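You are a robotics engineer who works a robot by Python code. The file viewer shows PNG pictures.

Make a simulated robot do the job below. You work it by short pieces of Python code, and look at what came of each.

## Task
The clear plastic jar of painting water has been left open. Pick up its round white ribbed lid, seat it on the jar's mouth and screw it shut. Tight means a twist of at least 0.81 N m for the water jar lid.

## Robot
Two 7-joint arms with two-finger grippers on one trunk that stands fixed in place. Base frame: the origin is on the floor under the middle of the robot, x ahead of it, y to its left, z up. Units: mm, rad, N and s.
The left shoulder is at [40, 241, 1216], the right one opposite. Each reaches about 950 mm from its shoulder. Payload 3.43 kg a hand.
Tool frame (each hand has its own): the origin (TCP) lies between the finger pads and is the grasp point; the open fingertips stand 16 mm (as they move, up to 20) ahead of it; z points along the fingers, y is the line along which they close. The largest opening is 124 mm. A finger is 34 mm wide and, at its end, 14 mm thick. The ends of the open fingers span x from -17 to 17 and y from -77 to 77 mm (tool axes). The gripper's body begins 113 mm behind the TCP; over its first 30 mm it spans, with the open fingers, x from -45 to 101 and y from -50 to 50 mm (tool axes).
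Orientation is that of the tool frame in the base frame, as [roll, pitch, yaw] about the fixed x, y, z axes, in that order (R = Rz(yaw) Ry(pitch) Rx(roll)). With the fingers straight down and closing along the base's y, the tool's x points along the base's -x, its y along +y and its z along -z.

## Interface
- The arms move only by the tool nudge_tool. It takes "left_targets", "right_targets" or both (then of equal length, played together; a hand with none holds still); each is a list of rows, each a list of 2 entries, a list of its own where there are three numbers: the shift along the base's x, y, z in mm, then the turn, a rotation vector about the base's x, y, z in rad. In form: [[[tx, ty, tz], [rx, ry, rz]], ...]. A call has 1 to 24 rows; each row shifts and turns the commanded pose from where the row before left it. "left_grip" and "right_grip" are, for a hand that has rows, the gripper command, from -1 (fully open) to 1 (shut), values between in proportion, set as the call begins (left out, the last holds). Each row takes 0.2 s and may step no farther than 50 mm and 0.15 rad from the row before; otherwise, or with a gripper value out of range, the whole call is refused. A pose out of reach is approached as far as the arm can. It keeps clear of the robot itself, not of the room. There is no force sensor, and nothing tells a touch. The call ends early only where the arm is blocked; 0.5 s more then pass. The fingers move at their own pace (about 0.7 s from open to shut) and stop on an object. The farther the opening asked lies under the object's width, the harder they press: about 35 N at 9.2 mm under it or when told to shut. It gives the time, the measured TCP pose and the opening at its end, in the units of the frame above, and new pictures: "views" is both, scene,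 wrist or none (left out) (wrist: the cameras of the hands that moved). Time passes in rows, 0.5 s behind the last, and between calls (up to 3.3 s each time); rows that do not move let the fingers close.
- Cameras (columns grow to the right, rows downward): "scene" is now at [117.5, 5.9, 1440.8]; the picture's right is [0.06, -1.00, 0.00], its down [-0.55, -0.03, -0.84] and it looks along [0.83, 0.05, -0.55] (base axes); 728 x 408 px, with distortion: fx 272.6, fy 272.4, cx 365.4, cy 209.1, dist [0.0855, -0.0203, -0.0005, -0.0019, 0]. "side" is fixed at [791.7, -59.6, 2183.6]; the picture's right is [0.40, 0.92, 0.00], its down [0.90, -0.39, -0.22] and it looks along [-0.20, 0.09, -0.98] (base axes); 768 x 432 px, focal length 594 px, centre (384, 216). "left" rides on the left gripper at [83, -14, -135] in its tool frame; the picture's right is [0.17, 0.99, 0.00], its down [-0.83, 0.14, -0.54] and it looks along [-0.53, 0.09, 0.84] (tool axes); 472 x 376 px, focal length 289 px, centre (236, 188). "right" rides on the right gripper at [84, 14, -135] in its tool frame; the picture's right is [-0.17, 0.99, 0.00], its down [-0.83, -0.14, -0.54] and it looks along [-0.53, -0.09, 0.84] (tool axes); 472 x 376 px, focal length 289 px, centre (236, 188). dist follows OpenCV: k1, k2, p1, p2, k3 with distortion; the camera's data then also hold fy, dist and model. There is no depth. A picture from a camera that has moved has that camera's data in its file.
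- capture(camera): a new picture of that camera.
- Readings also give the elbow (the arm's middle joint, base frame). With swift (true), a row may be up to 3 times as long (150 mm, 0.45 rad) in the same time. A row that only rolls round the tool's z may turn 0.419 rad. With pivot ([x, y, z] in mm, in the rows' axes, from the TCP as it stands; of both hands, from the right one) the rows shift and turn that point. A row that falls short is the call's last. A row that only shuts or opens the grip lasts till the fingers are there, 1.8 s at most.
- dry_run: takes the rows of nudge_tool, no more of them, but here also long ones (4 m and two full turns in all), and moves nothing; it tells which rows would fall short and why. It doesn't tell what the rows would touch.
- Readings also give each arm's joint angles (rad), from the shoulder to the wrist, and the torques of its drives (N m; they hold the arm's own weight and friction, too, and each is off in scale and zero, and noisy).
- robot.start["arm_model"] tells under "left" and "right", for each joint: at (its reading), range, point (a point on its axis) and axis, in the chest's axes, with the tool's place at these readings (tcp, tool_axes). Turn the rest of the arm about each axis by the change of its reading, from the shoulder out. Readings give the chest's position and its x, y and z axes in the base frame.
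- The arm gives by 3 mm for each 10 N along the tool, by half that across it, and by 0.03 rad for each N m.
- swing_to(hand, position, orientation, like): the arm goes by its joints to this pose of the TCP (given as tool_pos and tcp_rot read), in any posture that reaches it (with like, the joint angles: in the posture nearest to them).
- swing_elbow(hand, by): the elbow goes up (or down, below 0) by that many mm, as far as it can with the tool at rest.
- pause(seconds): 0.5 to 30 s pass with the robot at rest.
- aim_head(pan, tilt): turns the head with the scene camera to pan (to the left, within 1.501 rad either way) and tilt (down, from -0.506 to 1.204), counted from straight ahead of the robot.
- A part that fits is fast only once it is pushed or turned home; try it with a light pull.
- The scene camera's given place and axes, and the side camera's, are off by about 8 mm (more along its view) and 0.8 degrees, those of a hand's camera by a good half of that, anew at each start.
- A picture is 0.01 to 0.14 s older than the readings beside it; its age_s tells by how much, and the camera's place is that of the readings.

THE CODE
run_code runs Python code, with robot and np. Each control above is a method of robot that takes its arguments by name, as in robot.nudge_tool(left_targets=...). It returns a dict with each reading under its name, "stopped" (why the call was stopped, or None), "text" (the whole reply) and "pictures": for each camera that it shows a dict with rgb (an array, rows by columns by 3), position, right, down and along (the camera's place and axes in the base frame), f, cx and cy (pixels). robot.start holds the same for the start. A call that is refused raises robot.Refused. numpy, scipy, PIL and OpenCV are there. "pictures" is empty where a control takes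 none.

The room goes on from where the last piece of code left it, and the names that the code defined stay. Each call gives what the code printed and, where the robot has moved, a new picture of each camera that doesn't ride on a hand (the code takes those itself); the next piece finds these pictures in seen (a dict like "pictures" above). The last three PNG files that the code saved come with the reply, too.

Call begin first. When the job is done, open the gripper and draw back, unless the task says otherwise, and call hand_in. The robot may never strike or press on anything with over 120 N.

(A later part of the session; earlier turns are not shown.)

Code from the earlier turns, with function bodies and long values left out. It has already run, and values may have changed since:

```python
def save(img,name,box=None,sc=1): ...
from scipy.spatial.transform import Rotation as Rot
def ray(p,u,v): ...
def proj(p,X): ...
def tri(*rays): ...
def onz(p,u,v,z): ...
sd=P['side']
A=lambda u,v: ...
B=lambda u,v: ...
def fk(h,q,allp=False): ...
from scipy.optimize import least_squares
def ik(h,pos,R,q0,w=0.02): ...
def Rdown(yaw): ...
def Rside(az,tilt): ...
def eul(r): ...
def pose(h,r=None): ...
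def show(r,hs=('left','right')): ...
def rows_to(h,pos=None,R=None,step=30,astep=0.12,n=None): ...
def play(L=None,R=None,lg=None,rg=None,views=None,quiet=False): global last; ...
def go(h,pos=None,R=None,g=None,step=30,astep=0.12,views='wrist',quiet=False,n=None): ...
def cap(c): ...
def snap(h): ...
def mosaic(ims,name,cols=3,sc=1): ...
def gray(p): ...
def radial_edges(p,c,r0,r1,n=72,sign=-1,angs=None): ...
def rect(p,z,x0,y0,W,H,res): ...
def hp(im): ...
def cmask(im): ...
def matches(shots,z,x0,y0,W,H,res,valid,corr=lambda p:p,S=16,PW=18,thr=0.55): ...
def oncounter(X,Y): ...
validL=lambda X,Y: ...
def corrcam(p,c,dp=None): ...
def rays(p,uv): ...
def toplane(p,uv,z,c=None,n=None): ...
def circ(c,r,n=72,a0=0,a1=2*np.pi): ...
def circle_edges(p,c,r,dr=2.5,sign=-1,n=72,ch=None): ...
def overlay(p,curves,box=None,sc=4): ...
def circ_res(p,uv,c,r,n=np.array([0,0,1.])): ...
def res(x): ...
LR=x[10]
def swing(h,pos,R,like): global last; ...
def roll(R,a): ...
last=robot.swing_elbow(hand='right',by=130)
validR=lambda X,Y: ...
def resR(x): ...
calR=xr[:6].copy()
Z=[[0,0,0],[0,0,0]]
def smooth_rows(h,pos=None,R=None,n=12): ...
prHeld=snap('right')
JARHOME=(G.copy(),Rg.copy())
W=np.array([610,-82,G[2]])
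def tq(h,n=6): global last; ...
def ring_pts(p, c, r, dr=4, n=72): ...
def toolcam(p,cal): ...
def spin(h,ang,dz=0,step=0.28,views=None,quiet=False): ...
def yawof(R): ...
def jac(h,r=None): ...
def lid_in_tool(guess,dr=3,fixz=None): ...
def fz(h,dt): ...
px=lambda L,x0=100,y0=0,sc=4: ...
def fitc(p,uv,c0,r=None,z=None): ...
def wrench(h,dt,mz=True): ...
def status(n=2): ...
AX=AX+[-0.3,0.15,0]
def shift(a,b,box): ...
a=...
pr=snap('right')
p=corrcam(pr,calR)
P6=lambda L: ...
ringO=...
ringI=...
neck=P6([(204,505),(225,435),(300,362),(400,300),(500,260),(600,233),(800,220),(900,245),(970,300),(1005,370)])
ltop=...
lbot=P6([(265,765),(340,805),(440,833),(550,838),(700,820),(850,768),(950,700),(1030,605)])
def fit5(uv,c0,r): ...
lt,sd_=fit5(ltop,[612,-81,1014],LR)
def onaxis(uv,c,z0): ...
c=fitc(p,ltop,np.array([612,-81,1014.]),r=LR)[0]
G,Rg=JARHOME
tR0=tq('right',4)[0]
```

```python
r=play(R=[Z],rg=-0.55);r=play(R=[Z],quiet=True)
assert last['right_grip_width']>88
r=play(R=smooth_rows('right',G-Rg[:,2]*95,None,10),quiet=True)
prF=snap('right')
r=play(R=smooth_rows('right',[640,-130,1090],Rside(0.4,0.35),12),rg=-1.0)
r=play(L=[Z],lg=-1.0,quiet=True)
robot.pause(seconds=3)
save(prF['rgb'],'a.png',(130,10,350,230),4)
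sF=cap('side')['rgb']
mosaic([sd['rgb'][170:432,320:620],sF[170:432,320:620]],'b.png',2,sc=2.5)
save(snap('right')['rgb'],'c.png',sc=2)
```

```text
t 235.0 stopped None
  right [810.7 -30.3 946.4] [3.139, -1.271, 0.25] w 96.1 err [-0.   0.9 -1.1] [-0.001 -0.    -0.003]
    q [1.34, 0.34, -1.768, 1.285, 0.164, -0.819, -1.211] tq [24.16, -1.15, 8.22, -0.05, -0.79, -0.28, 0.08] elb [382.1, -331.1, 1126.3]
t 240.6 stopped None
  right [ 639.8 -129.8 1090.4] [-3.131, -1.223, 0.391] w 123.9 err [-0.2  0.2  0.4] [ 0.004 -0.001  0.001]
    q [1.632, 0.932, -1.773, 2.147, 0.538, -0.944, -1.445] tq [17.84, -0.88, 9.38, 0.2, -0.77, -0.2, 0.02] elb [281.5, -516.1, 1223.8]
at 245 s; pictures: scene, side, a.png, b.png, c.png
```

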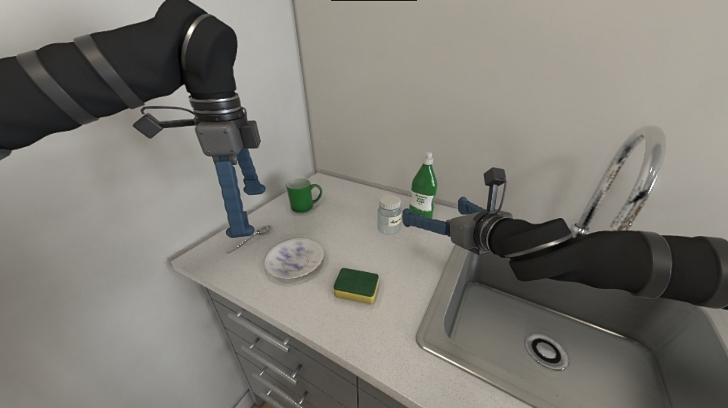

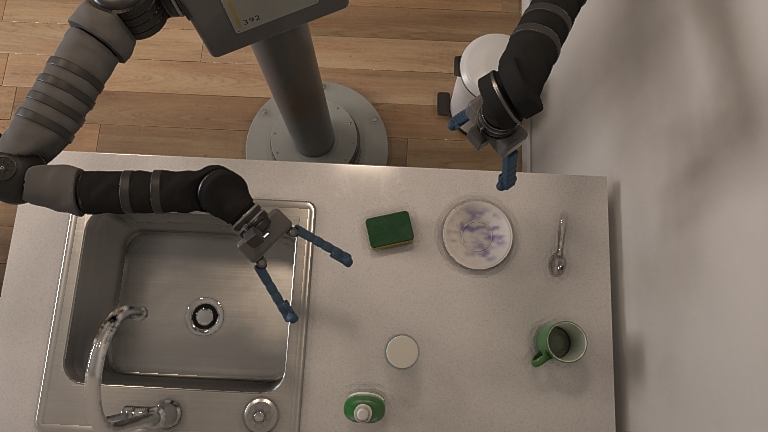

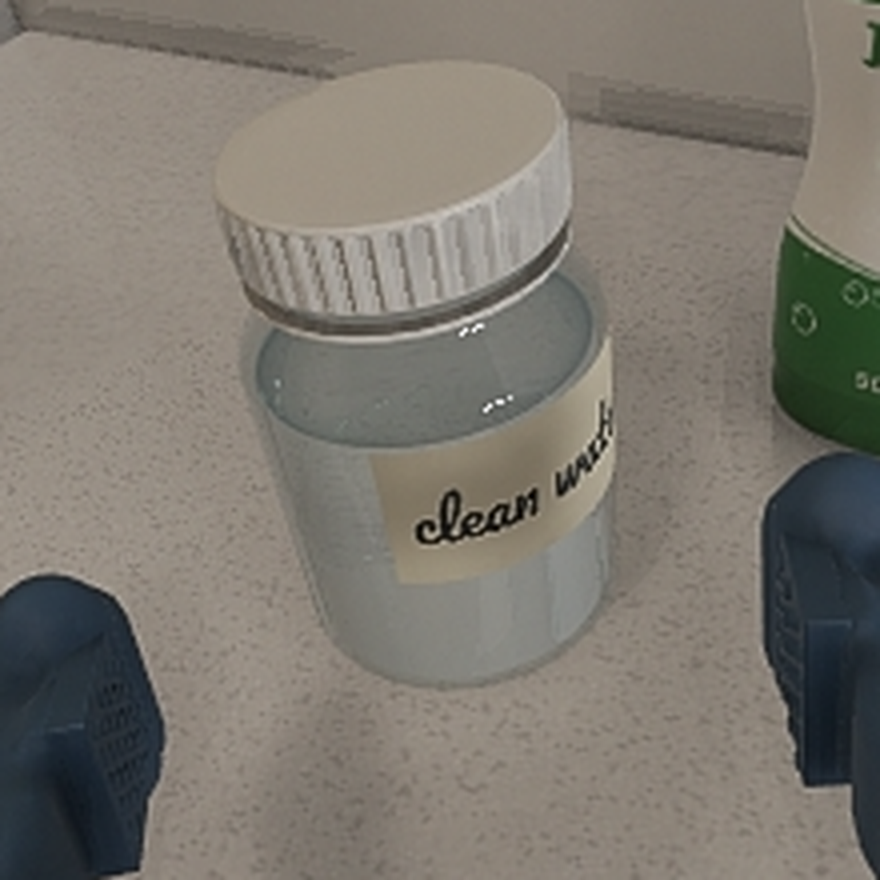

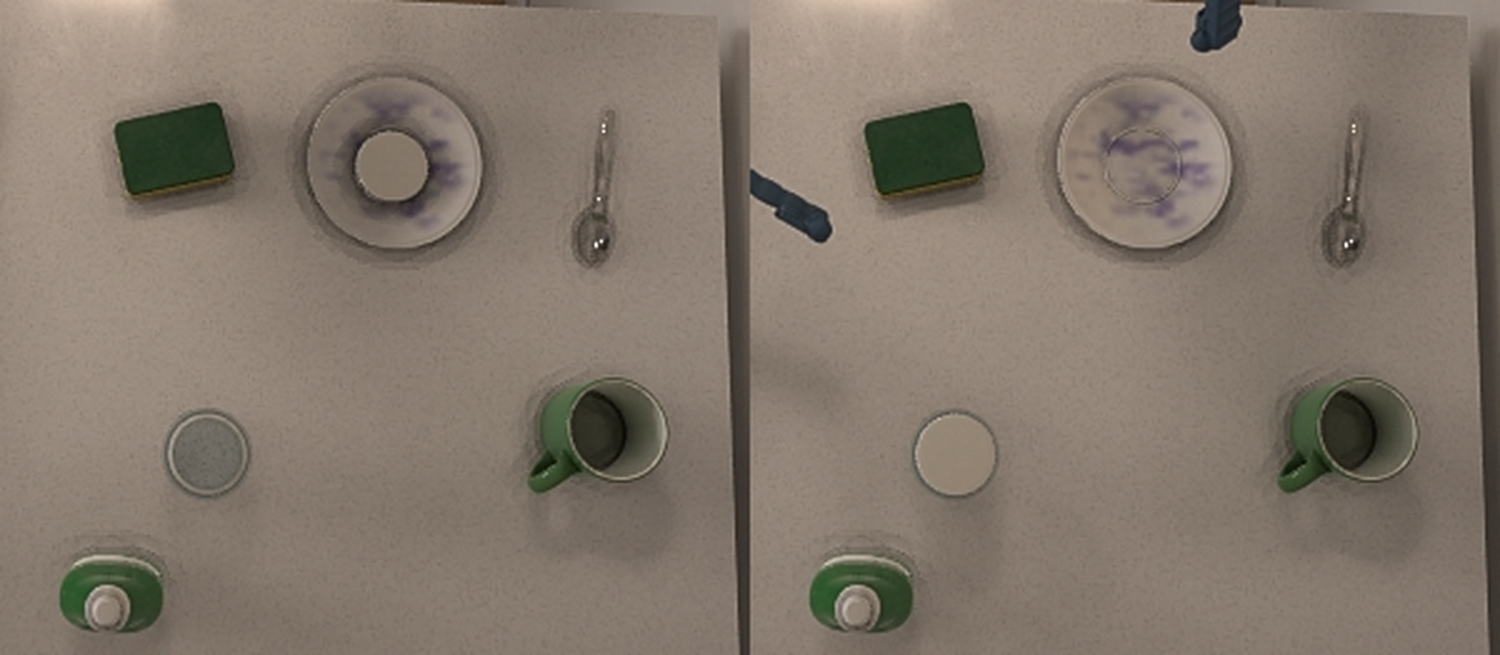

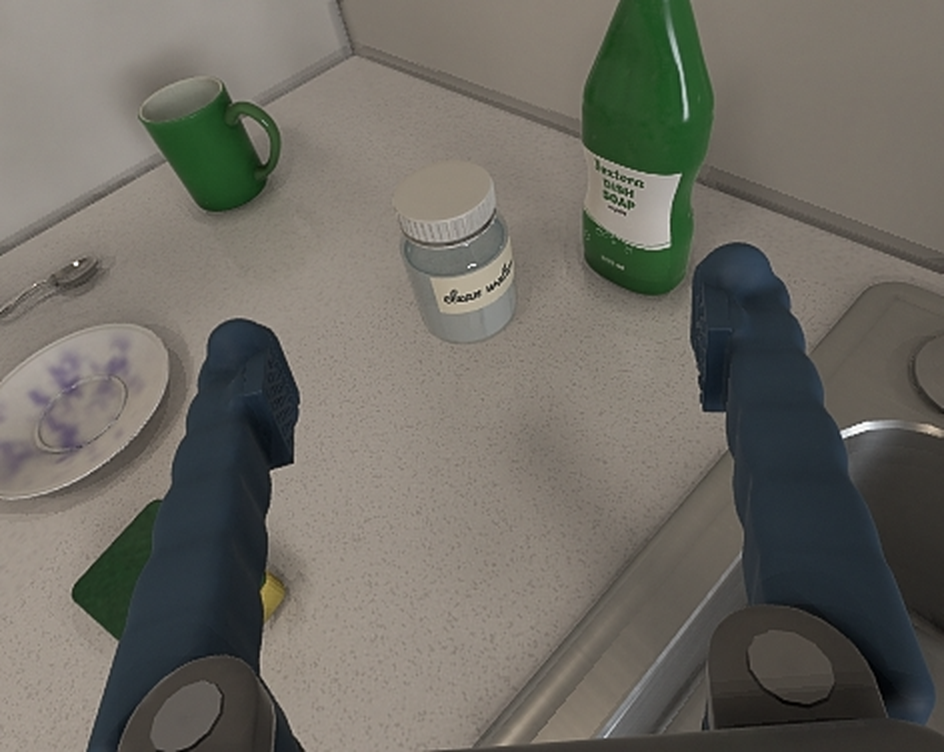

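Request:
hand_in()

```text
Handed in.
```

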